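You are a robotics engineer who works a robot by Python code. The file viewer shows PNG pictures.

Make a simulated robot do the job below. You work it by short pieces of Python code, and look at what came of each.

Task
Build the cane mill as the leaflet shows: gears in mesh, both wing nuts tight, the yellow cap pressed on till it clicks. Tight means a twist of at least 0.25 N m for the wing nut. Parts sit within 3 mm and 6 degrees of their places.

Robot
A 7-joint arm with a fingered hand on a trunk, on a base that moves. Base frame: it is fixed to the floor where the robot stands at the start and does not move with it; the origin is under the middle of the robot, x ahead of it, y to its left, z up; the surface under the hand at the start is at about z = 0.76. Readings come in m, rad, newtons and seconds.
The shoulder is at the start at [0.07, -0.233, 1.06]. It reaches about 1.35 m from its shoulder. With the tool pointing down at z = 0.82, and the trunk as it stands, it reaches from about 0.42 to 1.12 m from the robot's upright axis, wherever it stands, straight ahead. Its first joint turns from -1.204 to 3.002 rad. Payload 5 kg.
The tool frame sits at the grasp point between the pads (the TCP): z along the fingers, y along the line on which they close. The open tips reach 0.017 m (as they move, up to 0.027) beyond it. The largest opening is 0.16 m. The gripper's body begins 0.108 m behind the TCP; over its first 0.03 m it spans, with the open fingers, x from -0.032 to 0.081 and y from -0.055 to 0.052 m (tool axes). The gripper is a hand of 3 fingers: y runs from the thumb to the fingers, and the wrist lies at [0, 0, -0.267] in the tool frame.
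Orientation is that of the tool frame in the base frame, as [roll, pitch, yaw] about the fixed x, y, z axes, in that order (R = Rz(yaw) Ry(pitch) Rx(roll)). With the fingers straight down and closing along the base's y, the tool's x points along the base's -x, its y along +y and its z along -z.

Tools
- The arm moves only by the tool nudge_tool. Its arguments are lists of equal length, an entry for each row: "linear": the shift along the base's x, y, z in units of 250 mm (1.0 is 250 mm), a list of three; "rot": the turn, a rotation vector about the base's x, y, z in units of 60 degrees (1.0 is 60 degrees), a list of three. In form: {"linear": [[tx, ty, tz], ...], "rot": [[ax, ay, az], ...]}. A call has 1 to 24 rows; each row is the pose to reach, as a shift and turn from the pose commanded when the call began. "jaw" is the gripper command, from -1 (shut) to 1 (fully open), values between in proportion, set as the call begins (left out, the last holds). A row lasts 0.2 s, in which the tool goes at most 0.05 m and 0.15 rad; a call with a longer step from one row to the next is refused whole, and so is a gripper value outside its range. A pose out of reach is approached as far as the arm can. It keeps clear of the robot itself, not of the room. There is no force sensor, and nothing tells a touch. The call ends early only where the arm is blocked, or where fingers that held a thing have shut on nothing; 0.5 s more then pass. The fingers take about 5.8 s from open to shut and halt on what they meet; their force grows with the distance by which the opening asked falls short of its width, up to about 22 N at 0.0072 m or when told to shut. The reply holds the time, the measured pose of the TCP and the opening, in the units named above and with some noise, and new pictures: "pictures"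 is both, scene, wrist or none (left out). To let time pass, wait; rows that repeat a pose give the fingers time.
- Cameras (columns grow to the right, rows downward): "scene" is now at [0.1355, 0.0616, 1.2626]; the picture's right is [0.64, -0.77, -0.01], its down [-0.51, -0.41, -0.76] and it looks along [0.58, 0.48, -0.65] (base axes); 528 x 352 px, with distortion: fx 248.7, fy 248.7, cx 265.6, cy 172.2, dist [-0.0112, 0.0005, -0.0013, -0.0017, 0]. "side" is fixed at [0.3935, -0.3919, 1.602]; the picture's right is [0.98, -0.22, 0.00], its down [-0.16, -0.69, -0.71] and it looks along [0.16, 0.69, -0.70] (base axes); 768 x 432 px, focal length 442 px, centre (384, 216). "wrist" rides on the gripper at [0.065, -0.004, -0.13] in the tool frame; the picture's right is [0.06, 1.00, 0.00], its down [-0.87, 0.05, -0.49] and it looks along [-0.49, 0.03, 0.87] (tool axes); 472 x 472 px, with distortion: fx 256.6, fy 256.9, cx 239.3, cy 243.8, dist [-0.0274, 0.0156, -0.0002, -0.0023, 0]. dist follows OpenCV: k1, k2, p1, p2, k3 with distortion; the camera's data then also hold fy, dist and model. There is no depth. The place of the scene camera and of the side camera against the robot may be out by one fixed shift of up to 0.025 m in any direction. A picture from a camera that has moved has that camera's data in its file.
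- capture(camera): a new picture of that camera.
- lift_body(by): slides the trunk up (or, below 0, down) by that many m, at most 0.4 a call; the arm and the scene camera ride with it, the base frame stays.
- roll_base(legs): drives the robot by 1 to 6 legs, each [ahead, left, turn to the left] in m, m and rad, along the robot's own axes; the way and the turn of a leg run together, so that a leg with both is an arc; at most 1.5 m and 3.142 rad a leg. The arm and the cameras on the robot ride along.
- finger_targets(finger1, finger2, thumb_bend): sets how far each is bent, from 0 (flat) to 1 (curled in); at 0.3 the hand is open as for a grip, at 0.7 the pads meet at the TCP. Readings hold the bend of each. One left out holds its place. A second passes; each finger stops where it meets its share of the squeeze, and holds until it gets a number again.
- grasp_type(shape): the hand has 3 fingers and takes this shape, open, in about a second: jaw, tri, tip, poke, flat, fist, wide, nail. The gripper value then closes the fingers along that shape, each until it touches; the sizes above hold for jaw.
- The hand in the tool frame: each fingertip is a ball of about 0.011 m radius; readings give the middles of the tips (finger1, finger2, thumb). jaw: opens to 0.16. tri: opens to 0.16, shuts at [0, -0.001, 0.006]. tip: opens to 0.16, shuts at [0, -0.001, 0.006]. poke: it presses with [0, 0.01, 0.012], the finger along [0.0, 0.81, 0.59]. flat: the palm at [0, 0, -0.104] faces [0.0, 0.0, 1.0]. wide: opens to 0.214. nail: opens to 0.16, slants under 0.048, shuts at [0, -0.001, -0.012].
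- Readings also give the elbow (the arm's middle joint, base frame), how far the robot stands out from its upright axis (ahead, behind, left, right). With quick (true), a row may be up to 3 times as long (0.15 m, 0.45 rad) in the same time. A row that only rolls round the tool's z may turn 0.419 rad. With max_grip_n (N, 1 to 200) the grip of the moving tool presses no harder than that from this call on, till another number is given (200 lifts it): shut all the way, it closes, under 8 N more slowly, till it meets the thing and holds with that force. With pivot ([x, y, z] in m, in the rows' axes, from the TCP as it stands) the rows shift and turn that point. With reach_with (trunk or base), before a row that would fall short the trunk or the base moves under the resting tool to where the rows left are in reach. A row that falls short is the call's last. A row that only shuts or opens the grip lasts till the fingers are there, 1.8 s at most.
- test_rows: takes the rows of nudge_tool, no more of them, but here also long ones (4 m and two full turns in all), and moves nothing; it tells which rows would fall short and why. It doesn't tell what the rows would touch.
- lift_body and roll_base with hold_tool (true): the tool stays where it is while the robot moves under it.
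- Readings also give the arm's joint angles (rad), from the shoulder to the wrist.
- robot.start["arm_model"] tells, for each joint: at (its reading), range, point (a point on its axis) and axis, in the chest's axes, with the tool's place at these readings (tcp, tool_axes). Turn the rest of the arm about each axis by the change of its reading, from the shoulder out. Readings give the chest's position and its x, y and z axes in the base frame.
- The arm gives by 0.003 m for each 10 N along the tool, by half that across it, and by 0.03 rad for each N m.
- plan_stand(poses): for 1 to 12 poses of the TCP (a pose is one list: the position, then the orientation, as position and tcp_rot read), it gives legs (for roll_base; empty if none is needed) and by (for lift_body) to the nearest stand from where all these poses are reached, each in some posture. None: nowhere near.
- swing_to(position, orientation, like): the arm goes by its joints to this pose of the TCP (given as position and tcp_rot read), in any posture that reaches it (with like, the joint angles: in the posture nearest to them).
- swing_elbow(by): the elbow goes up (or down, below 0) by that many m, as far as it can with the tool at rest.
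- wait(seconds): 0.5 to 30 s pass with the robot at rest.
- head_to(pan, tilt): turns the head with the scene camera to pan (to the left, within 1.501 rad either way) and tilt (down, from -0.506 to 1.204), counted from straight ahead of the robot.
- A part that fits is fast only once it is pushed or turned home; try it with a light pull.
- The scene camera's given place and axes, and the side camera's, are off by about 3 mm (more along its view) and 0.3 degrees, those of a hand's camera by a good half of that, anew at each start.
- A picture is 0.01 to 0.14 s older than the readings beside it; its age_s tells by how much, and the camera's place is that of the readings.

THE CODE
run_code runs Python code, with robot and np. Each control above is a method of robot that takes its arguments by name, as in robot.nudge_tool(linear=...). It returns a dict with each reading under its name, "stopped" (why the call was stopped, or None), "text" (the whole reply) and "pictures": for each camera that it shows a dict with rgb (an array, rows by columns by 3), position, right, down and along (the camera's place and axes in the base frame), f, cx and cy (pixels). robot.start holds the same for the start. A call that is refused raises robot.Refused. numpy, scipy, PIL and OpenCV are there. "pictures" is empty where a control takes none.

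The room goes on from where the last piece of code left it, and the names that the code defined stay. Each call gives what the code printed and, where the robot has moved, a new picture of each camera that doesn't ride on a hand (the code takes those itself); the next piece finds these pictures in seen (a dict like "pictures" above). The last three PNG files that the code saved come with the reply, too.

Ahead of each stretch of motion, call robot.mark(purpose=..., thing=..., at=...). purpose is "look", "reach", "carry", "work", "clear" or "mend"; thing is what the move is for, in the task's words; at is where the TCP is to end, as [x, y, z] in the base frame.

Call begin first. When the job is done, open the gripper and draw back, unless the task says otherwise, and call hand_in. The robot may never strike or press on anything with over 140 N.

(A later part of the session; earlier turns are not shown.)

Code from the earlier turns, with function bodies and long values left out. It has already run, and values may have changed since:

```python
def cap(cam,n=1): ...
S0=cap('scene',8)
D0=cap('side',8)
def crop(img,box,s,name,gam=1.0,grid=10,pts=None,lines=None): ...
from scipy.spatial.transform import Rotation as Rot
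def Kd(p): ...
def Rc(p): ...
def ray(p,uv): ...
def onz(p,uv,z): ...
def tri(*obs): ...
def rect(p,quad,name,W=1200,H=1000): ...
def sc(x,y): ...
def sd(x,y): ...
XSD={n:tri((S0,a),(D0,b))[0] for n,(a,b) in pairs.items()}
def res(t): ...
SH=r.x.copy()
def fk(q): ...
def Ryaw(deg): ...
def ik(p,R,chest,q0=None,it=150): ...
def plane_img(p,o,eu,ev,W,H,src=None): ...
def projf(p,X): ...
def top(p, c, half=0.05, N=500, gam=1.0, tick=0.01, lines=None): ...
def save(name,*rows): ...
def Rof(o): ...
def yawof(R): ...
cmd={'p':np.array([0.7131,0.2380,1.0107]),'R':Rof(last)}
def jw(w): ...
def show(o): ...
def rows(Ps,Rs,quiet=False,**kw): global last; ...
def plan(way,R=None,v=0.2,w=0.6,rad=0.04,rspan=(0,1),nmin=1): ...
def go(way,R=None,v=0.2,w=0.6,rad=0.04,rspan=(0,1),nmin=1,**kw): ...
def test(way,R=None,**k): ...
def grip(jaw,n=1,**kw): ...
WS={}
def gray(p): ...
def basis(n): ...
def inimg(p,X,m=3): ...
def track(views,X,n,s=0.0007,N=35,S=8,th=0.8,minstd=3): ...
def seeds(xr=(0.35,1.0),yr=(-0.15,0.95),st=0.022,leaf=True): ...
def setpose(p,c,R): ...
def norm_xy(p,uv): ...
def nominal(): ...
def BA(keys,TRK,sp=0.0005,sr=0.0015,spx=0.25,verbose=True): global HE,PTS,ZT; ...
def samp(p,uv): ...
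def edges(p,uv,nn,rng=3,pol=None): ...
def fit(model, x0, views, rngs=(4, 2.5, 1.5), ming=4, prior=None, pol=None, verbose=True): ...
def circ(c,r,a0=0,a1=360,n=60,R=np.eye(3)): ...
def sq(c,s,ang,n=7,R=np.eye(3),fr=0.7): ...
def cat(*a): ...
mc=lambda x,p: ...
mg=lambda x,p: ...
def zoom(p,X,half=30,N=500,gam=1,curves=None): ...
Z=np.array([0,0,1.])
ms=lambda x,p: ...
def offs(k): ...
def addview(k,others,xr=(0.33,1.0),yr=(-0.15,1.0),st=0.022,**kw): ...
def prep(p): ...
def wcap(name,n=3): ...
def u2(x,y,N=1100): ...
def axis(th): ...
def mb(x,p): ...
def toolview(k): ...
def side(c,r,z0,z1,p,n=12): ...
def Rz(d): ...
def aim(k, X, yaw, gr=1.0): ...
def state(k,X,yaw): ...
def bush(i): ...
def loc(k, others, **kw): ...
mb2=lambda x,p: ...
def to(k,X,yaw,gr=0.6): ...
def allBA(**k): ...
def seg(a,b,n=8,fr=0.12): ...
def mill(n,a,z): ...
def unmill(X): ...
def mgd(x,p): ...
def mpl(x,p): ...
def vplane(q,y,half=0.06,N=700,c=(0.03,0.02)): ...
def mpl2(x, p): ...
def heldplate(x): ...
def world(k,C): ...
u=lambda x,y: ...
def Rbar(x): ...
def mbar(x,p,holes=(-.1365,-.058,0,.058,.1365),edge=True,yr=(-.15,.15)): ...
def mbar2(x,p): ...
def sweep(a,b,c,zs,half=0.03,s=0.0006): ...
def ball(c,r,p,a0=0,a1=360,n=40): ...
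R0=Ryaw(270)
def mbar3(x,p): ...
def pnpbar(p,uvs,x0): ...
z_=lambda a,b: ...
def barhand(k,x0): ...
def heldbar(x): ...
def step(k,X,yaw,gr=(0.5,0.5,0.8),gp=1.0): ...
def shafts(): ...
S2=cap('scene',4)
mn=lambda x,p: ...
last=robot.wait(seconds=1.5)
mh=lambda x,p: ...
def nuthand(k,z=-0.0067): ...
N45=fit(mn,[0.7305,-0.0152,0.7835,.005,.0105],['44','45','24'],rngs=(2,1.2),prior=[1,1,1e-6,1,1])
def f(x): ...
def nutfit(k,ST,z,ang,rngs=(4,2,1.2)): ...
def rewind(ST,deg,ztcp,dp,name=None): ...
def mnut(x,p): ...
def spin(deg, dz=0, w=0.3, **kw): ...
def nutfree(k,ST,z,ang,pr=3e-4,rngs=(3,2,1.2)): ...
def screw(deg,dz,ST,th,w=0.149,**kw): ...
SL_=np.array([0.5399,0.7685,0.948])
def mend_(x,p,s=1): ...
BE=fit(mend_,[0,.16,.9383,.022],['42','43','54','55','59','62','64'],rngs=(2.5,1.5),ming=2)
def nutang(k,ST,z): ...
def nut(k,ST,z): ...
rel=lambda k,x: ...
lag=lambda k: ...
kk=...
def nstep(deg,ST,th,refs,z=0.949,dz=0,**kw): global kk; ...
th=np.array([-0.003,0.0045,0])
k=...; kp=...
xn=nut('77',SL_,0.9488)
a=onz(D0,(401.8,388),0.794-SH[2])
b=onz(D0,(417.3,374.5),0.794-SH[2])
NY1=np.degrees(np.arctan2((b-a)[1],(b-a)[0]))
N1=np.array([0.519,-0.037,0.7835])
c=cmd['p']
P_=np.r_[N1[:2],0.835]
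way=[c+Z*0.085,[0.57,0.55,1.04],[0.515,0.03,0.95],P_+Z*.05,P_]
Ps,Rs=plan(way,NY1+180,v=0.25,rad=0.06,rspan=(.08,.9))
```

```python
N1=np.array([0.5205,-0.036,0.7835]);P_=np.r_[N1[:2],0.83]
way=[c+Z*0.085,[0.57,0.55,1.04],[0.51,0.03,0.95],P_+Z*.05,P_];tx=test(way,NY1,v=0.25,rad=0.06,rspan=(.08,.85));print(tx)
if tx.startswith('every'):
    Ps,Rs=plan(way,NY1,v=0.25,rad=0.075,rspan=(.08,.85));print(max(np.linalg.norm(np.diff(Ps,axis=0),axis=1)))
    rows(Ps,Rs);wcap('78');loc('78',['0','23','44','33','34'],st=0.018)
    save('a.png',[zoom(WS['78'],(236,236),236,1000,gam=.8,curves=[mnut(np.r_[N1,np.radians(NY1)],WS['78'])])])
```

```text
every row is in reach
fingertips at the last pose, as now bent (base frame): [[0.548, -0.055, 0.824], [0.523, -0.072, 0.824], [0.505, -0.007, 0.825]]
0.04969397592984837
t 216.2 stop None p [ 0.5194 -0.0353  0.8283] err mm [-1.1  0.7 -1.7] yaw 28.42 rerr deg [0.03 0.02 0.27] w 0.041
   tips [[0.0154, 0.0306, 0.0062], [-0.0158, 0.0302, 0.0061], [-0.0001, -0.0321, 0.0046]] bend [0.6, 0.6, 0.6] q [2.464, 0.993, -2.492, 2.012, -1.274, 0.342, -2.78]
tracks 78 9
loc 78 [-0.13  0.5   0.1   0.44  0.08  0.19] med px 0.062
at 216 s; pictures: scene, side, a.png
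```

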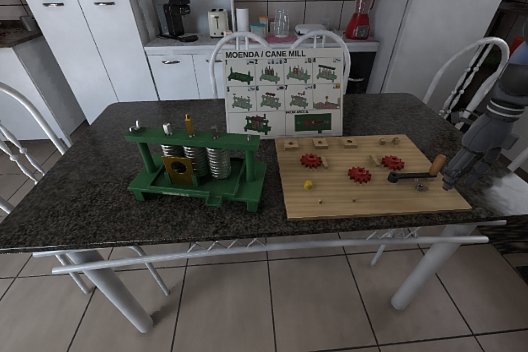

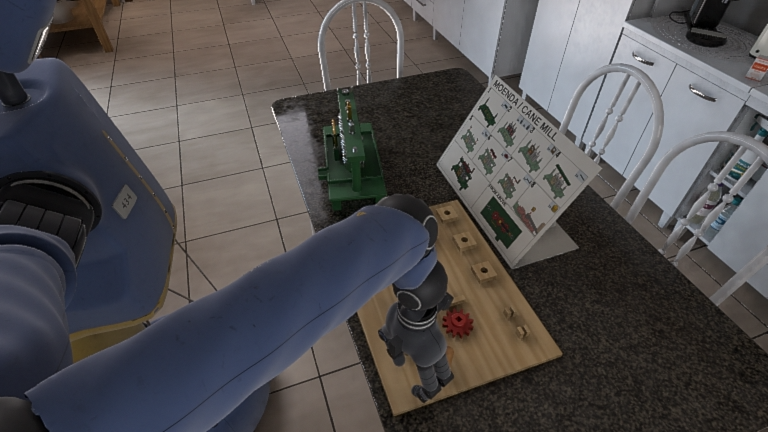

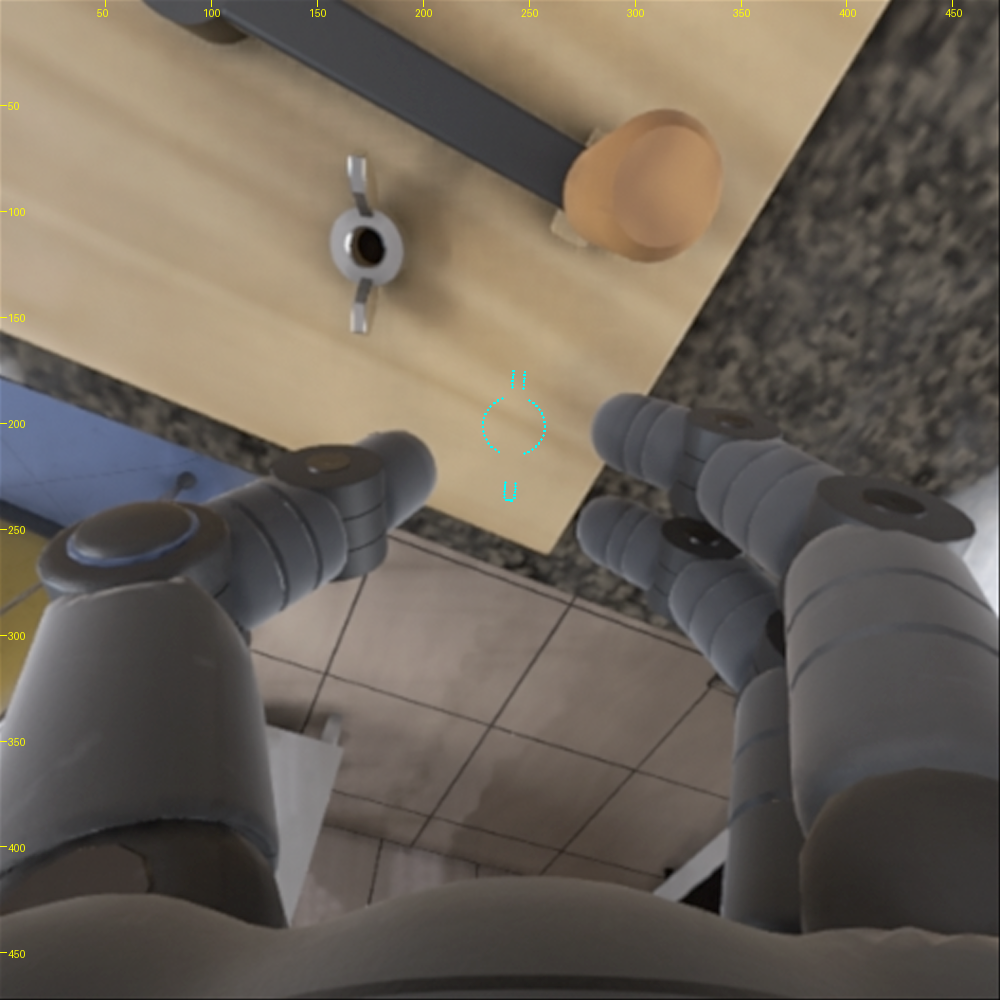

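```python
p=WS['78'];X=onz(p,u(364,246),0.7835);N1=fit(mnut,np.r_[X,np.radians(nutang('78',X,0.7835))],['78'],rngs=(3,2,1.2),prior=[1,1,1e-6,1]);print(np.degrees(N1[3]))
print('board corner',onz(p,u(549,552),0.7728),'handle',onz(p,u(668,178),0.85))
S3=cap('scene',4)
crop(S2,(265,125,485,230),6,'a.png',.7,20);crop(S3,(265,125,485,230),6,'b.png',.7,20)
save('c.png',[top(p,np.r_[N1[:2],0.7835],.08,900)])
```

```text
fit [0.54414, 0.02986, 0.7835, 0.46451] n [55] med 0.09
26.614682468546736
board corner [ 0.4798 -0.0781  0.7728] handle [ 0.593  -0.0206  0.85  ]
at 216 s; pictures: a.png, b.png, c.png
```

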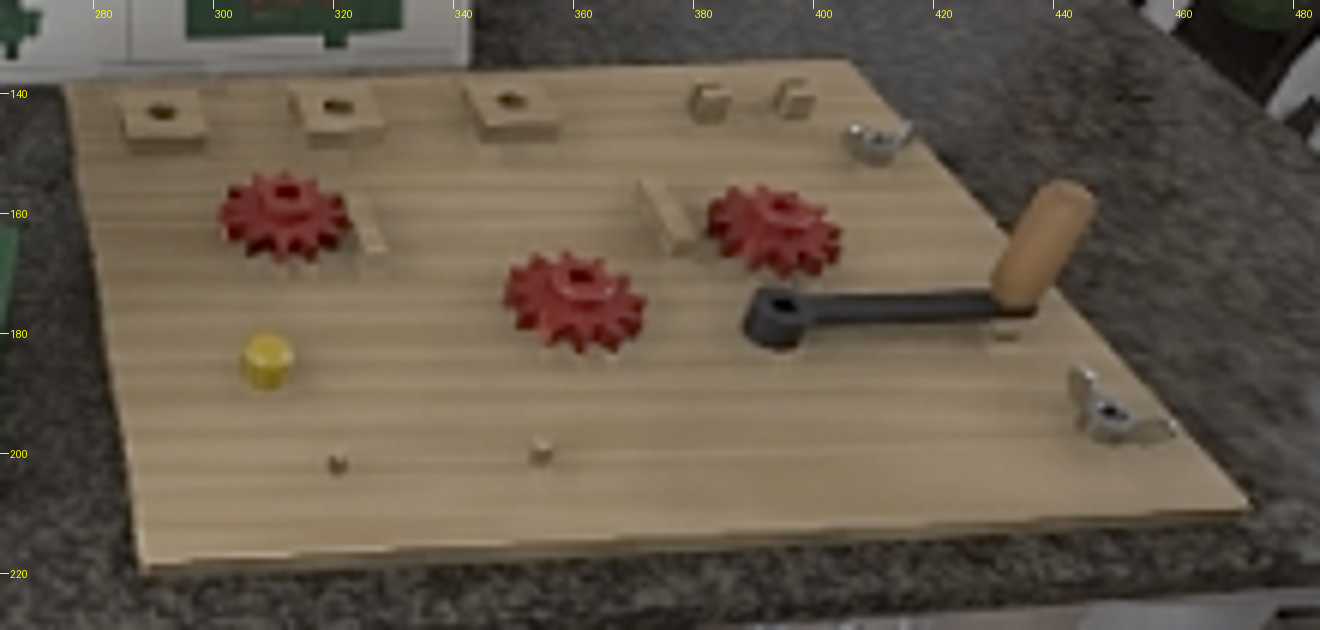

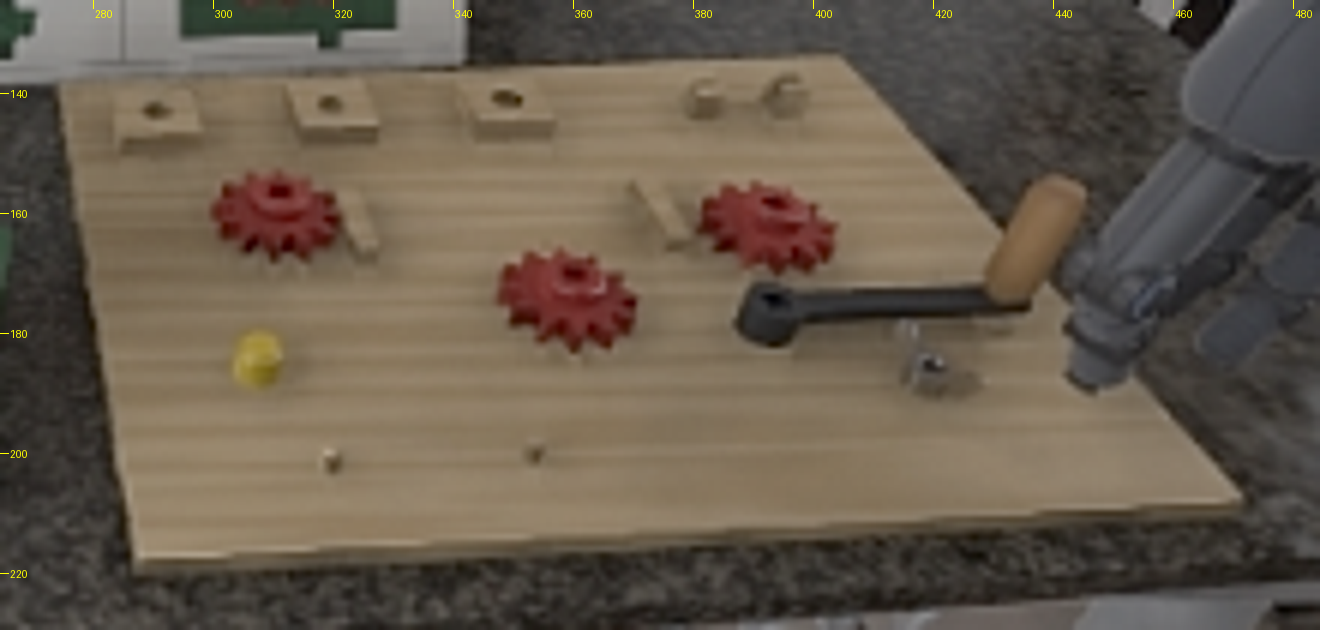

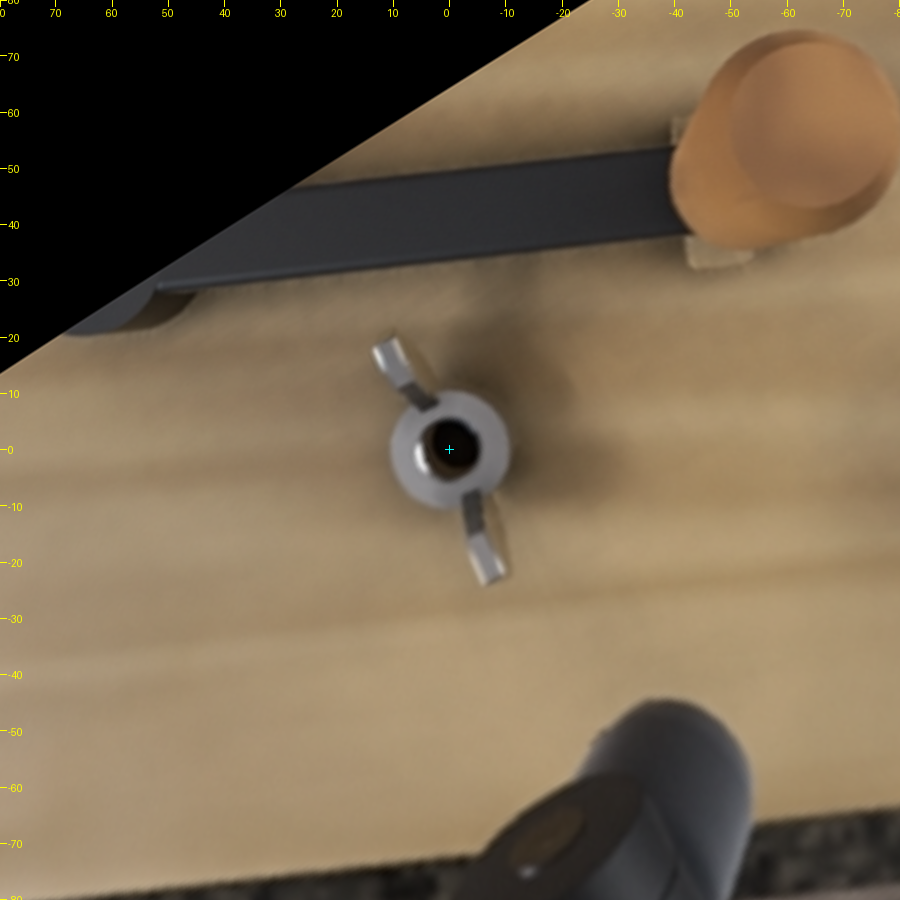

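```python
robot.mark(purpose='reach',thing='second wing nut',at=[N1[0],N1[1],0.79])
P_,R_=to('78',np.r_[N1[:2],0.818]-Ryaw(0)@[0.0002,0.0035,0],0,gr=0.3)
go([P_+Z*.012-[.006,.012,0],P_],R_,v=0.08,rad=.02,rspan=(0,.8),jaw=jw(0.036));wcap('79');loc('79',['78','0','23','44'],st=0.014,xr=(.4,.8),yr=(-.2,.2))
p=WS['79'];N1=fit(mnut,np.r_[N1[:3],np.radians(nutang('79',N1,0.7835))],['79'],rngs=(3,2,1.2),prior=[1,1,1e-6,1]);print(np.degrees(N1[3]),p['bR'].T@(N1[:3]-p['bp']))
print('handle in tool',p['bR'].T@(np.array([0.593,-0.0206,0.85])-p['bp']))
save('a.png',[zoom(p,(236,236),236,1000,gam=.8,curves=[mnut(N1,p),circ([0.593,-0.0206,0.85],.012)])])
```

```text
t 218.1 stop None p [0.5444 0.0326 0.8192] err mm [-0.4  0.7 -0.3] yaw 0.29 rerr deg [-0.01  0.13  0.37] w 0.035
   tips [[0.0151, 0.0279, 0.0059], [-0.0152, 0.0279, 0.0064], [-0.0003, -0.0299, 0.0039]] bend [0.61, 0.61, 0.61] q [2.344, 0.906, -2.372, 2.012, -1.246, 0.335, -2.169]
tracks 79 5
too few
fit [0.5451, 0.03007, 0.7835, 0.42641] n [59] med 0.12
24.431221799204874 [0.0003 0.0025 0.0358]
handle in tool [ 0.0479  0.0534 -0.0308]
at 218 s; pictures: scene, side, a.png
```

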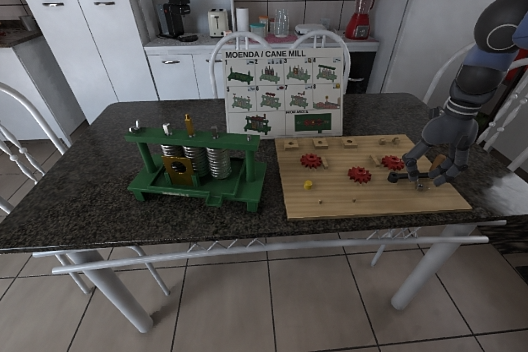

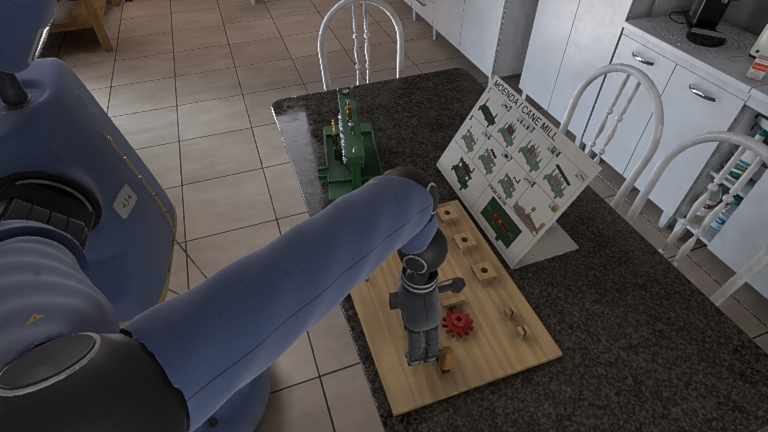

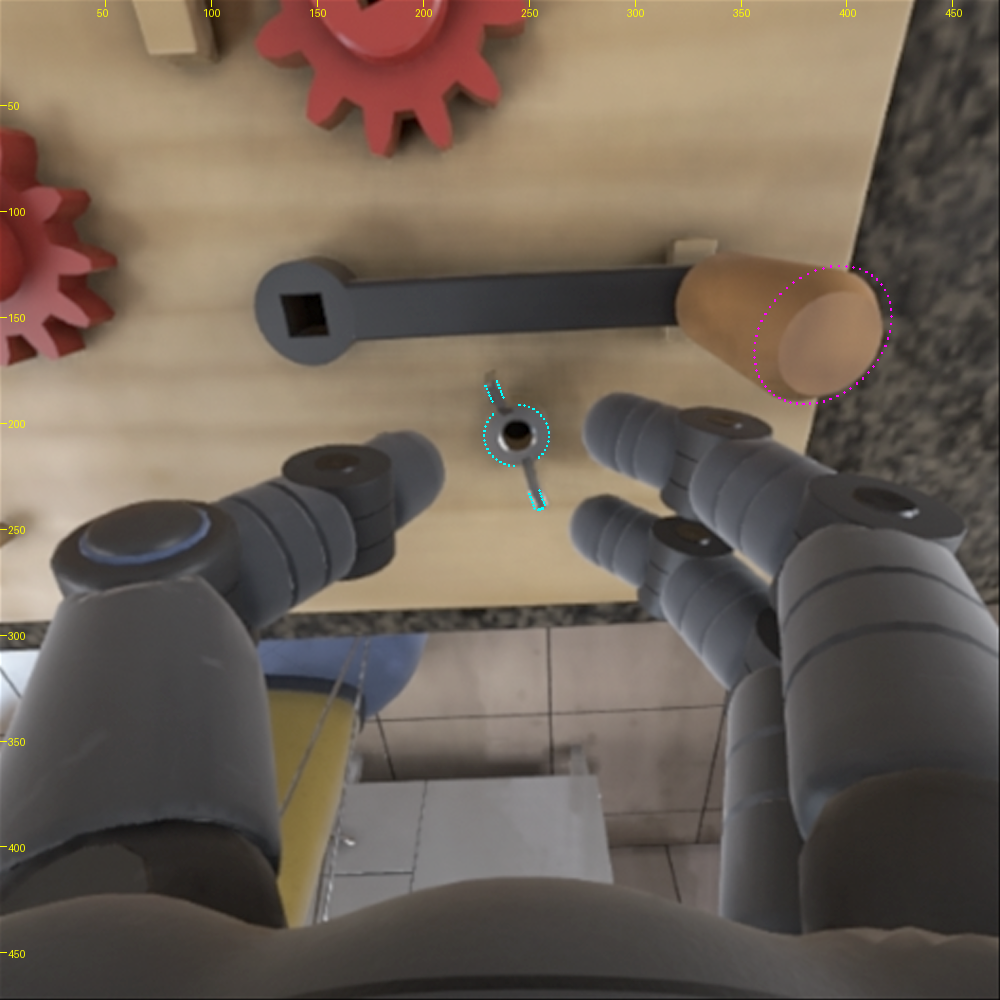

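```python
ZB=0.7728
dp,_=offs('79')
P_=np.r_[N1[:2],ZB+0.0178]-p['bR']@[0.0,0.0038,0]-dp
go(P_,v=0.05,quiet=True)
grip(-1,n=6,max_grip_n=6);wcap('80')
go(cmd['p']-Z*0.003,v=0.015);wcap('81')
save('a.png',[zoom(WS[k],(245,228),60,700) for k in ['80','81']])
```

```text
t 222.0 stop None p [0.5454 0.0338 0.7907] err mm [ 0.3  0.6 -0.2] yaw 0.29 rerr deg [-0.01  0.13  0.37] w 0.0093
   tips [[0.0147, 0.011, 0.006], [-0.0151, 0.0149, 0.0063], [-0.0001, -0.0183, 0.0043]] bend [0.7, 0.68, 0.67] q [2.279, 0.92, -2.346, 2.012, -1.239, 0.286, -2.168]
t 222.9 stop None p [0.5452 0.0342 0.7907] err mm [0.1 1.  2.8] yaw 0.29 rerr deg [-0.01  0.13  0.37] w 0.0095
   tips [[0.0147, 0.011, 0.006], [-0.0151, 0.0149, 0.0063], [0.0001, -0.0174, 0.004]] bend [0.7, 0.68, 0.67] q [2.276, 0.92, -2.346, 2.012, -1.237, 0.286, -2.168]
at 223 s; pictures: scene, side, a.png
```

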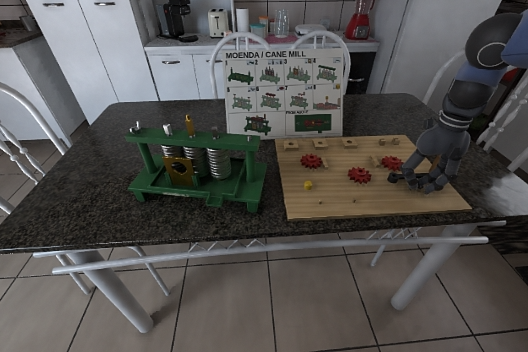

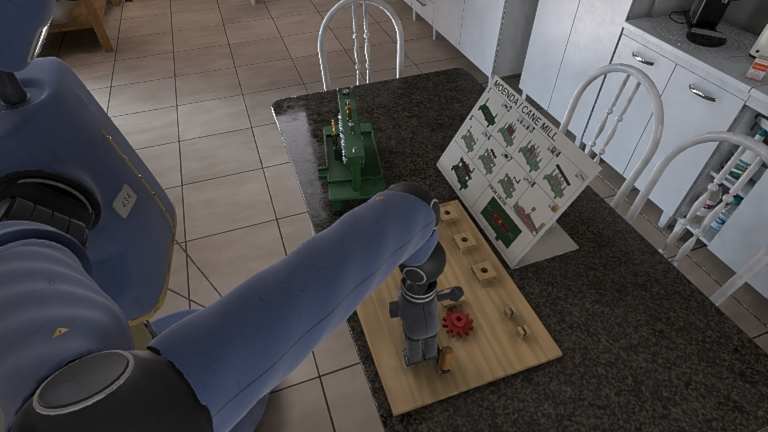

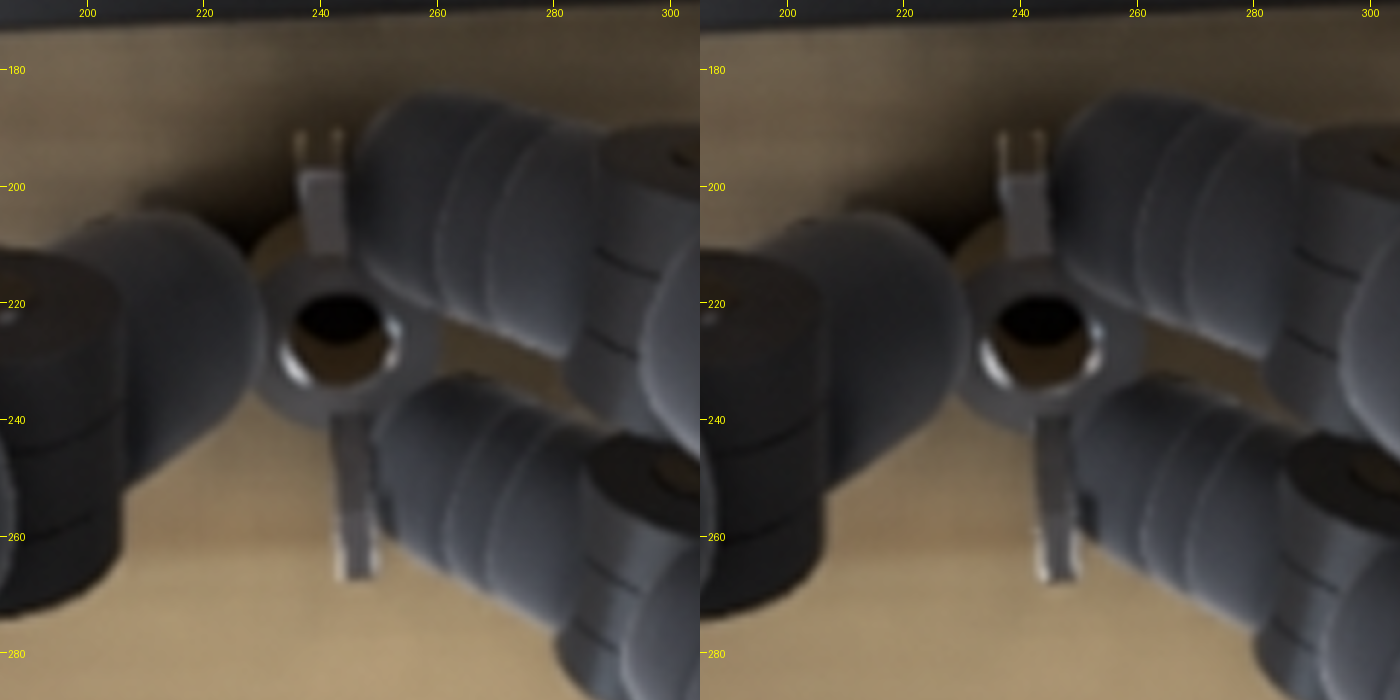

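```python
robot.mark(purpose='carry',thing='second wing nut',at=list(mill(0,-.138,0.962)))
def nuthand(k,z=-0.0066,c=(-0.002,0.001)):
    q=toolview(k);q['bR']=R0;WS['tmp']=q
    a=nutang('tmp',np.r_[c,z],z);del WS['tmp']
    y=fit(mnut,np.r_[c,z,np.radians(a)],[q],rngs=(2,1.2),prior=[1,1,1e-6,1],verbose=False);print('nut in hand',np.round(y[:3]*1e3,2),np.degrees(y[3])-270);return y
y=nuthand('81')
go(cmd['p']+Z*0.022,v=0.04);wcap('82');y=nuthand('82')
save('a.png',[zoom(toolview(k),(245,228),60,700,.7,curves=[mnut(y,toolview(k))]) for k in ['81','82']])
for yw in [455,270,100]:
    q,e,el=ik(mill(0,-.138,0.962),Ryaw(yw),np.array(last['chest position']),np.array([2.28,0.2,-1.98,1.8,-1.07,0.77,0.13-np.radians(yw-270)]));print(yw,q)
STR=fit(mc,np.r_[mill(0,-.138,.948),.0041],['20','21','22'],rngs=(3,2,1.2),prior=[1,1,1e-5,1]);print(unmill(STR[:3]))
```

```text
nut in hand [-2.    1.12 -6.6 ] 10.125798757681707
t 224.0 stop None p [0.5448 0.0348 0.8108] err mm [-0.3  1.6  0.9] yaw 0.29 rerr deg [-0.01  0.01  0.37] w 0.0095
   tips [[0.0147, 0.011, 0.006], [-0.0151, 0.0149, 0.0063], [0.0004, -0.0182, 0.0054]] bend [0.7, 0.68, 0.67] q [2.3, 0.922, -2.332, 2.012, -1.264, 0.309, -2.171]
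nut in hand [-1.49  0.87 -6.6 ] 8.900957371081745
455 [ 2.3455  0.2252 -2.0109  1.8927 -1.087   0.6417 -3.1423]
270 [ 2.3455  0.2251 -2.0109  1.8926 -1.087   0.6418  0.0865]
100 [ 2.3455  0.2252 -2.0109  1.8927 -1.087   0.6417  3.0536]
fit [0.51729, 0.49343, 0.948, 0.00444] n [54, 40, 51] med 0.24
[ 0.     -0.1378  0.948 ]
at 224 s; pictures: scene, side, a.png
```

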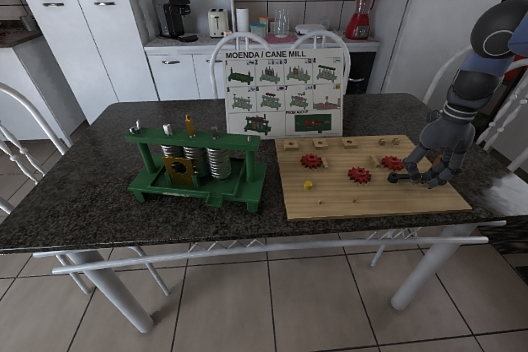

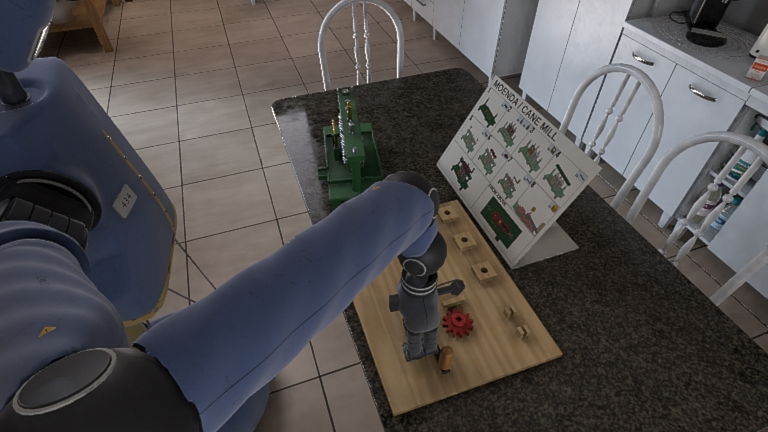

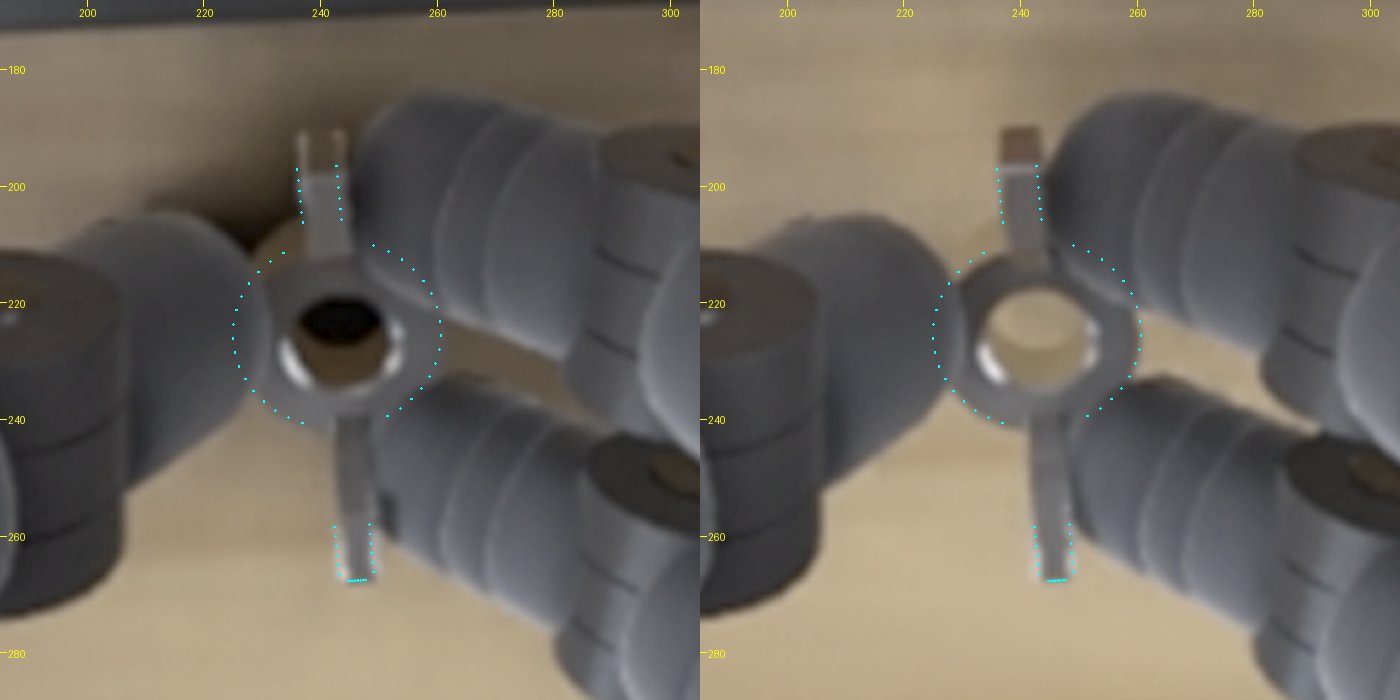

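```python
held={'t':R0.T@(y[:3]-Z*0.0107),'R':R0.T}
c=cmd['p']
go([c+Z*0.09,[0.525,0.25,0.99],[0.515,0.455,0.995]],432,v=0.22,w=0.6,rad=0.07,rspan=(.15,1));wcap('83');loc('83',['22','55','20','54'])
xs_=fit(mc,STR,['83'],rngs=(3,2,1.2),prior=[1,1,1e-5,1]);print(unmill(xs_[:3]))
SR_=(xs_[:3]+STR[:3])/2
P_,R_=aim('83',SR_+Z*0.007,446-270,gr=0.5)
go([P_+Z*0.018,P_],R_,v=0.07,rad=0.02,rspan=(0,.8));wcap('84');loc('84',['83','22','55'])
y=nuthand('84');held={'t':R0.T@(y[:3]-Z*0.0107),'R':R0.T};e,r_=state('84',SR_,176)
save('a.png',[zoom(WS['83'],SR_,40,700,.8,curves=[mc(xs_,0),mc(STR,0)]),zoom(toolview('84'),(245,228),60,700,.8,curves=[mnut(y,toolview('84'))])])
```

```text
t 227.8 stop None p [0.5155 0.4562 0.9956] err mm [0.5 1.2 0.6] yaw 72.14 rerr deg [-0.14  0.32  0.13] w 0.0081
   tips [[0.0147, 0.011, 0.006], [-0.0143, 0.0144, 0.0058], [0.0004, -0.0182, 0.0054]] bend [0.7, 0.68, 0.67] q [2.391, 0.291, -1.991, 1.915, -1.155, 0.684, -2.803]
tracks 83 64
loc 83 [-0.18 -0.79 -0.08 -1.85  0.07  0.08] med px 0.053
fit [0.51757, 0.49417, 0.948, 0.0055] n [49] med 0.13
[ 0.0002 -0.1371  0.948 ]
t 229.2 stop None p [0.5165 0.4946 0.9711] err mm [ 0.3 -0.5 -0.3] yaw 86.06 rerr deg [0.18 0.26 0.14] w 0.0081
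   tips [[0.0147, 0.011, 0.006], [-0.0143, 0.0144, 0.0058], [0.0004, -0.0182, 0.0054]] bend [0.7, 0.68, 0.67] q [2.361, 0.229, -1.993, 1.895, -1.103, 0.654, -2.983]
tracks 84 75
loc 84 [ 0.46  0.26  0.11  0.25 -0.15 -1.14] med px 0.025
nut in hand [-1.91 -0.13 -6.6 ] 3.759801412176216
held - target mm [1.04 0.96 6.34] deg [0.31 0.04 0.  ]
at 229 s; pictures: scene, side, a.png
```

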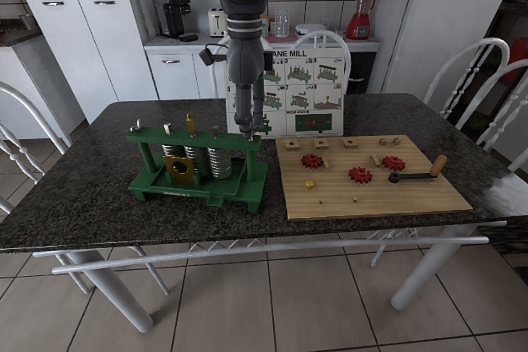

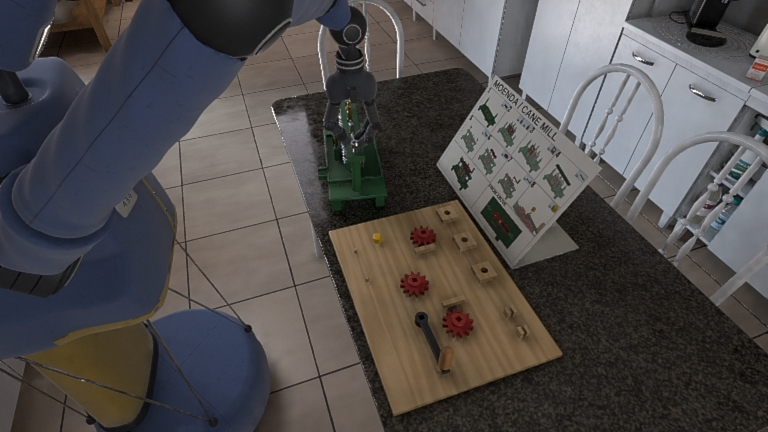

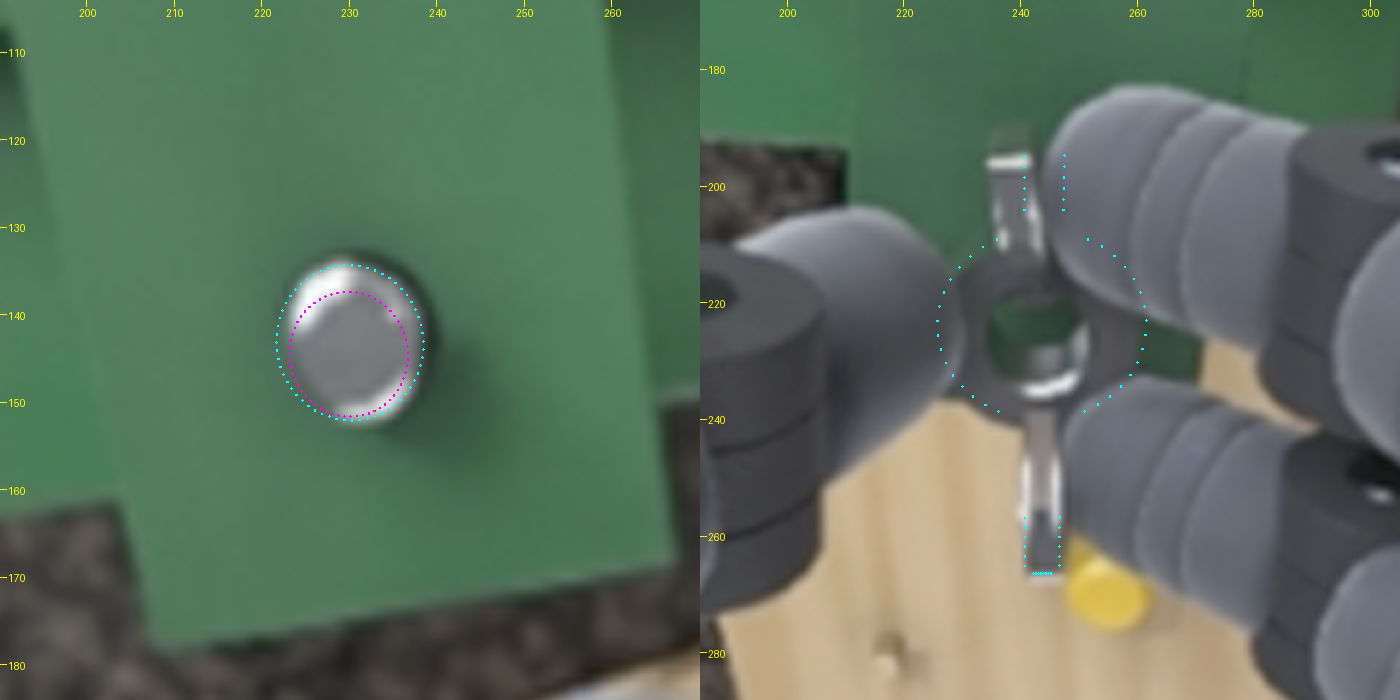

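```python
SR_=STR[:3].copy()+[0.0001,0,0]
Rn_=Rot.from_euler('y',4.5,degrees=True).as_matrix()   # in the hand view the top leans toward the thumb (+x)
topc=onz(toolview('84'),(242.7,226.0),-0.0068);print(topc,onz(toolview('82'),(243,226),-0.0066))
held={'t':R0.T@(topc-Rn_[:,2]*0.0107),'R':R0.T@Rn_};print(held['t'])
Rlevel=cmd['R'].copy()
P_,R_=step('84',SR_,176,gr=(.9,.9,.5),gp=.9)
go([P_+Z*0.003,P_-Z*0.0043],R_,v=0.012,rad=.001,rspan=(0,.35));wcap('85');loc('85',['84','83'])
e,r_=state('85',SR_,176);xn=nut('85',SR_,0.955)
save('b.png',[zoom(WS['85'],(245,222),50,800,.8,curves=[circ(SR_,.0042),mnut(xn,WS['85'])])])
```

```text
[-0.0014  0.0011 -0.0068] [-0.0016  0.001  -0.0066]
[-0.0011  0.0022  0.0175]
held - target mm [1.32 0.09 6.17] deg [-0.01 -4.44 -0.01]
t 230.9 stop None p [0.5153 0.4954 0.9634] err mm [-1.   0.4  2.3] yaw 86.06 rerr deg [ 0.03 -0.06  0.13] w 0.0082
   tips [[0.0147, 0.011, 0.006], [-0.0143, 0.0144, 0.0058], [-0.0002, -0.0171, 0.0044]] bend [0.7, 0.68, 0.67] q [2.365, 0.211, -2.039, 1.866, -1.061, 0.723, -2.998]
tracks 85 82
loc 85 [ 0.21 -0.25 -0.8   0.33  0.71 -0.23] med px 0.029
held - target mm [-0.44  0.6  -2.72] deg [-0.02 -0.66  0.07]
85 nut off [ 0. -0.] top z 0.9551 angle 94.2 | hand yaw 86.07 lag 0.14 in hand [-1.7  2.1  7.7] dp [-0.3  0.2  1.8]
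at 231 s; pictures: scene, side, b.png
```

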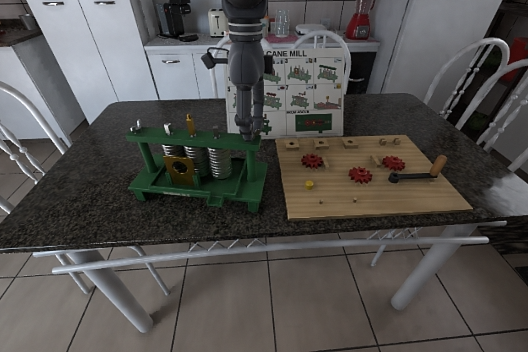

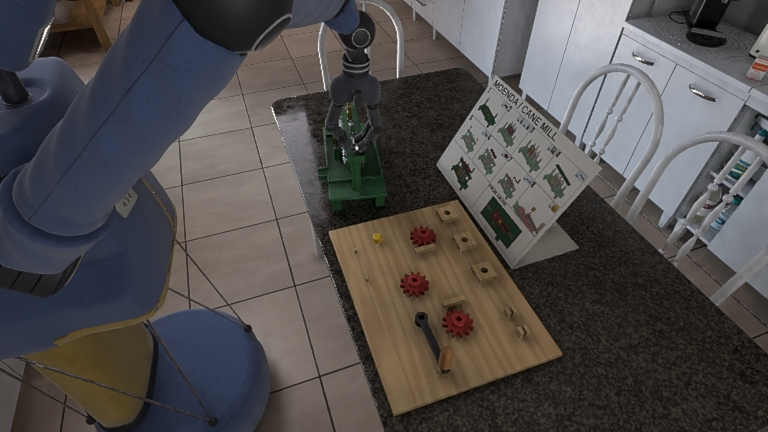

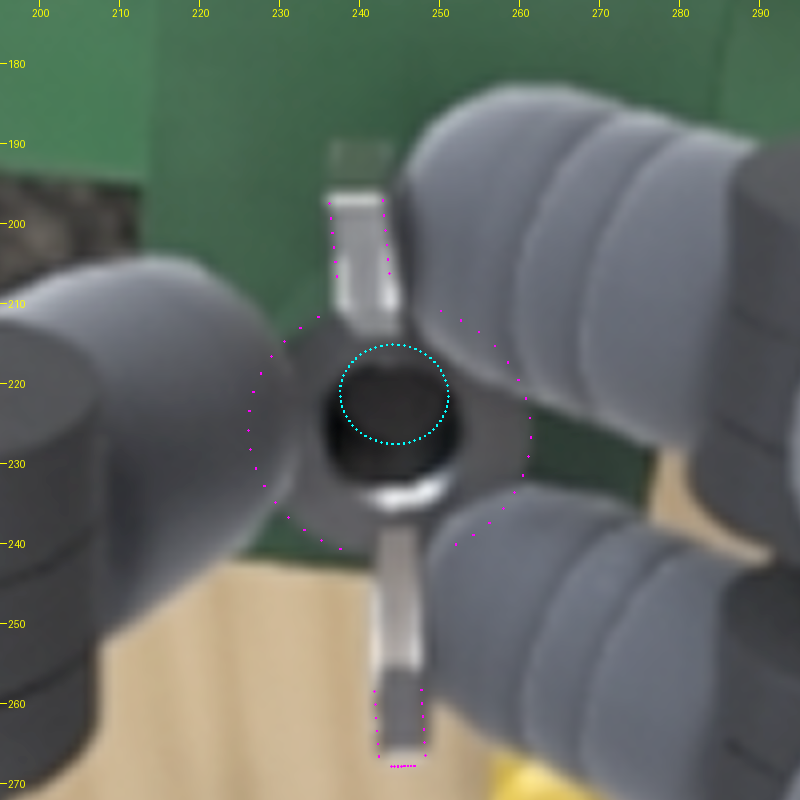

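```python
robot.mark(purpose='work',thing='second wing nut',at=list(SR_+Z*0.008))
def trows(Ps,Rs): return robot.test_rows(linear=[list((p-cmd['p'])/0.25) for p in Ps],rot=[list(Rot.from_matrix(R@cmd['R'].T).as_rotvec()/np.radians(60)) for R in Rs])['text']
th=np.array([-0.0015,0.0021,0.0077]);n=42;fr=np.arange(1,n+1)/n;tv=Rot.from_matrix(cmd['R']@Rlevel.T).as_rotvec();z0=cmd['p'][2]
Rs=[Rz(-346*t)@Rot.from_rotvec(tv*np.clip((.6-t)/.45,0,1)).as_matrix()@Rlevel for t in fr];Ps=[np.r_[SR_[:2]-[0,0.0002]-(R@th)[:2],z0-0.001*t] for R,t in zip(Rs,fr)]
o=rows(Ps[:21],Rs[:21]);wcap('86');loc('86',['22','20','83']);xn=nut('86',SR_,0.9545)
tx=trows(Ps[21:],Rs[21:]);print(tx)
if tx.startswith('every') and not o['stopped']:
    o=rows(Ps[21:],Rs[21:]);wcap('87');loc('87',['84','83','85']);xn=nut('87',SR_,0.9538)
    save('b.png',[zoom(WS[k],(245,222),50,700,.8,curves=[circ(SR_,.0042)]+([mnut(xn,WS[k])] if k=='87' else [])) for k in ['86','87']])
```

```text
t 235.5 stop None p [0.5188 0.4922 0.9625] err mm [-0.7  0.4  1.9] yaw 272.85 rerr deg [ 0.37 -0.28 -0.07] w 0.0081
   tips [[0.0149, 0.0104, 0.0064], [-0.0158, 0.0153, 0.0061], [-0.0007, -0.0171, 0.0044]] bend [0.7, 0.68, 0.67] q [2.286, 0.255, -1.911, 1.901, -1.203, 0.585, 0.019]
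tracks 86 127
loc 86 [ 0.51 -0.08  0.01 -1.58  0.25  1.24] med px 0.025
86 nut off [-0.06 -0.  ] top z 0.9544 angle 284.2 | hand yaw 272.93 lag 0.01 in hand [-1.4  1.7  7.7] dp [-0.5  0.2  1.6]
every row is in reach
fingertips at the last pose, as now bent (base frame): [[0.522, 0.512, 0.954], [0.532, 0.483, 0.954], [0.498, 0.492, 0.956]]
t 240.1 stop None p [0.5149 0.4971 0.9612] err mm [-0.1  2.8  1.1] yaw 100.15 rerr deg [-0.17  0.24  0.23] w 0.0082
   tips [[0.0149, 0.0104, 0.0064], [-0.0158, 0.0153, 0.0061], [-0.0007, -0.0171, 0.0044]] bend [0.7, 0.68, 0.67] q [2.225, 0.264, -1.831, 1.887, -1.293, 0.572, 3.014]
tracks 87 78
loc 87 [-0.33 -0.55  0.42  1.07 -0.55 -0.68] med px 0.031
87 nut off [-0.05 -0.02] top z 0.9534 angle 111.0 | hand yaw 100.09 lag 0.17 in hand [-2.2  2.2  7.9] dp [-0.3  0.8  1.3]
at 240 s; pictures: scene, side, b.png
```

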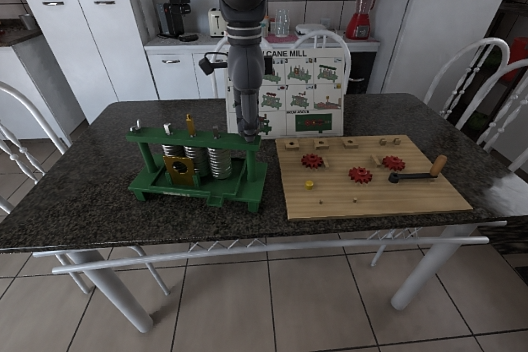

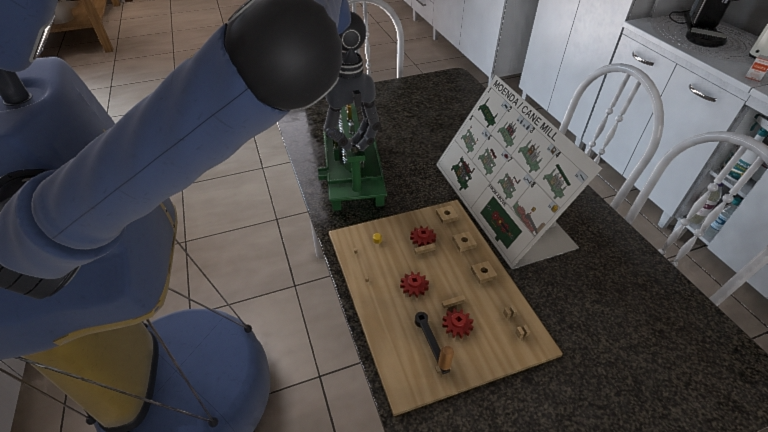

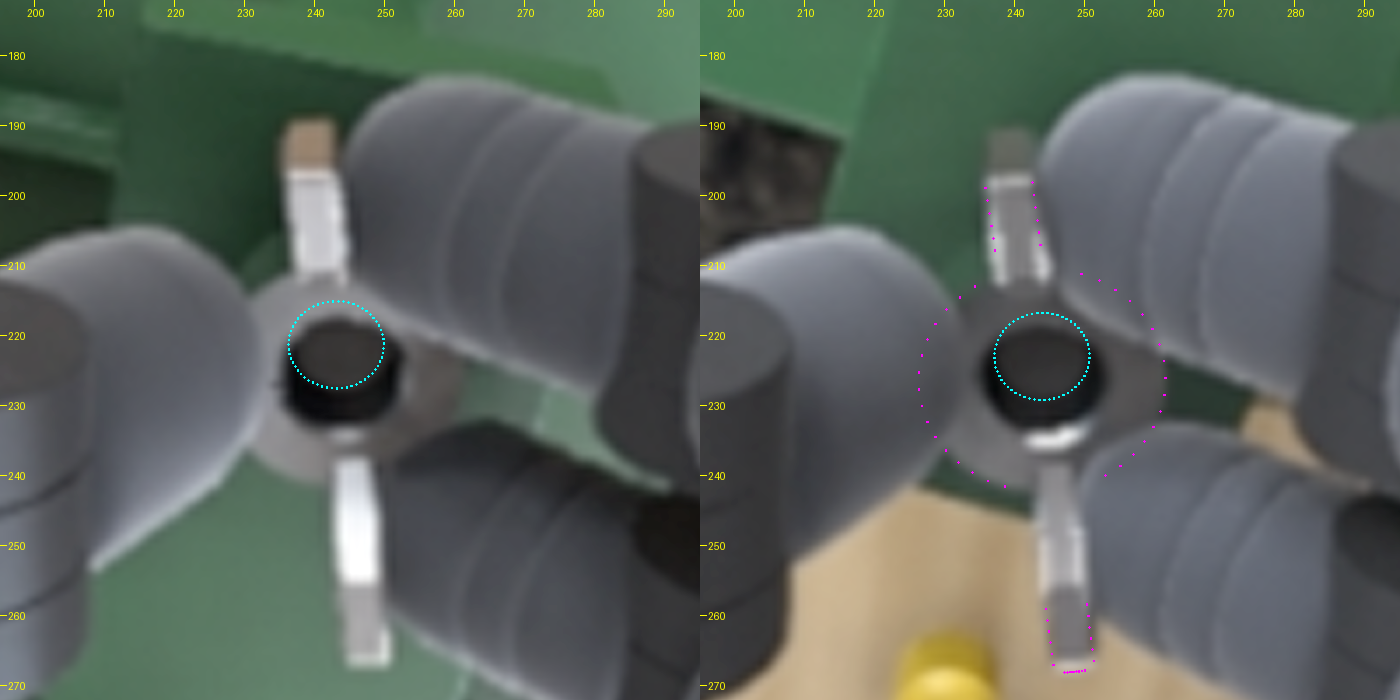

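```python
def rewind(ST,degs,ztcp,dp):
    c=cmd['p'].copy();Rs0=cmd['R'].copy()
    for deg in degs:
        roll=lambda a:Rs0@Rot.from_euler('z',-a,degrees=True).as_matrix()
        ctr=np.r_[(ST-roll(deg)@[-0.0005,0.0028,0])[:2],ztcp]-dp;up=ctr+Z*0.027;n=int(np.ceil(np.radians(deg)/0.40))
        Ps=[c+(up-c)*t for t in(.3,.7,1)]+[up]*n+[up+(ctr-up)*t for t in(.35,.7,.92,1)]
        Rs=[Rs0]*3+[roll(deg*(i+1)/n) for i in range(n)]+[roll(deg)]*4
        tx=trows(Ps,Rs)
        if tx.startswith('every'): break
        print(deg,tx[:150])
    else: raise RuntimeError('no rewind')
    grip(jw(0.035),quiet=True)
    return rows(Ps,Rs)
def look(refs,ST,z):
    global kk
    kk+=1;k=str(kk);wcap(k,2);loc(k,refs);return k,nut(k,ST,z)
kk=87;zt=0.9534
for cyc in range(2):
    o=rewind(SR_,[352,349,346],zt+0.006,np.array([0,0.0003,0]));k0,xn=look(['84','87'],SR_,zt)
    if o['stopped'] or not 5<rel(k0,xn)<40: break
    grip(-1,n=4,quiet=True,max_grip_n=8)
    o=screw(yawof(cmd['R'])+360-100,-0.0015,SR_-[0.0,0.0003,0],np.array([-0.0008,0.003,0]));zt-=0.0015;k,xn=look(['84','87'],SR_,zt)
    if o['stopped']: break
save('b.png',[zoom(WS[j],(245,222),55,700,.8,curves=[circ(SR_,.0042)]+([mnut(xn,WS[j])] if j==k else [])) for j in [k0,k]])
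```

```text
352 would fall short: row 12, 13, 14, 15, 16, 17, 18, 19, 20, 21, 22, 23 (row 12: joint 5, 7 at its end (1 is at the shoulder); short by 0.001 m and 2.775
349 would fall short: row 12, 13, 14, 15, 16, 17, 18, 19, 20, 21, 22, 23 (row 12: joint 5, 7 at its end (1 is at the shoulder); short by 0.001 m and 2.793
346 would fall short: row 12, 13, 14, 15, 16, 17, 18, 19, 20, 21, 22, 23 (row 12: joint 5, 7 at its end (1 is at the shoulder); short by 0.001 m and 2.827
Traceback (most recent call last):
  File "code82", line 20, in <module>
    o=rewind(SR_,[352,349,346],zt+0.006,np.array([0,0.0003,0]));k0,xn=look(['84','87'],SR_,zt)
  File "code82", line 12, in rewind
    else: raise RuntimeError('no rewind')
          ^^^^^^^^^^^^^^^^^^^^^^^^^^^^^^^
RuntimeError: no rewind
at 240 s; pictures: scene, side
```

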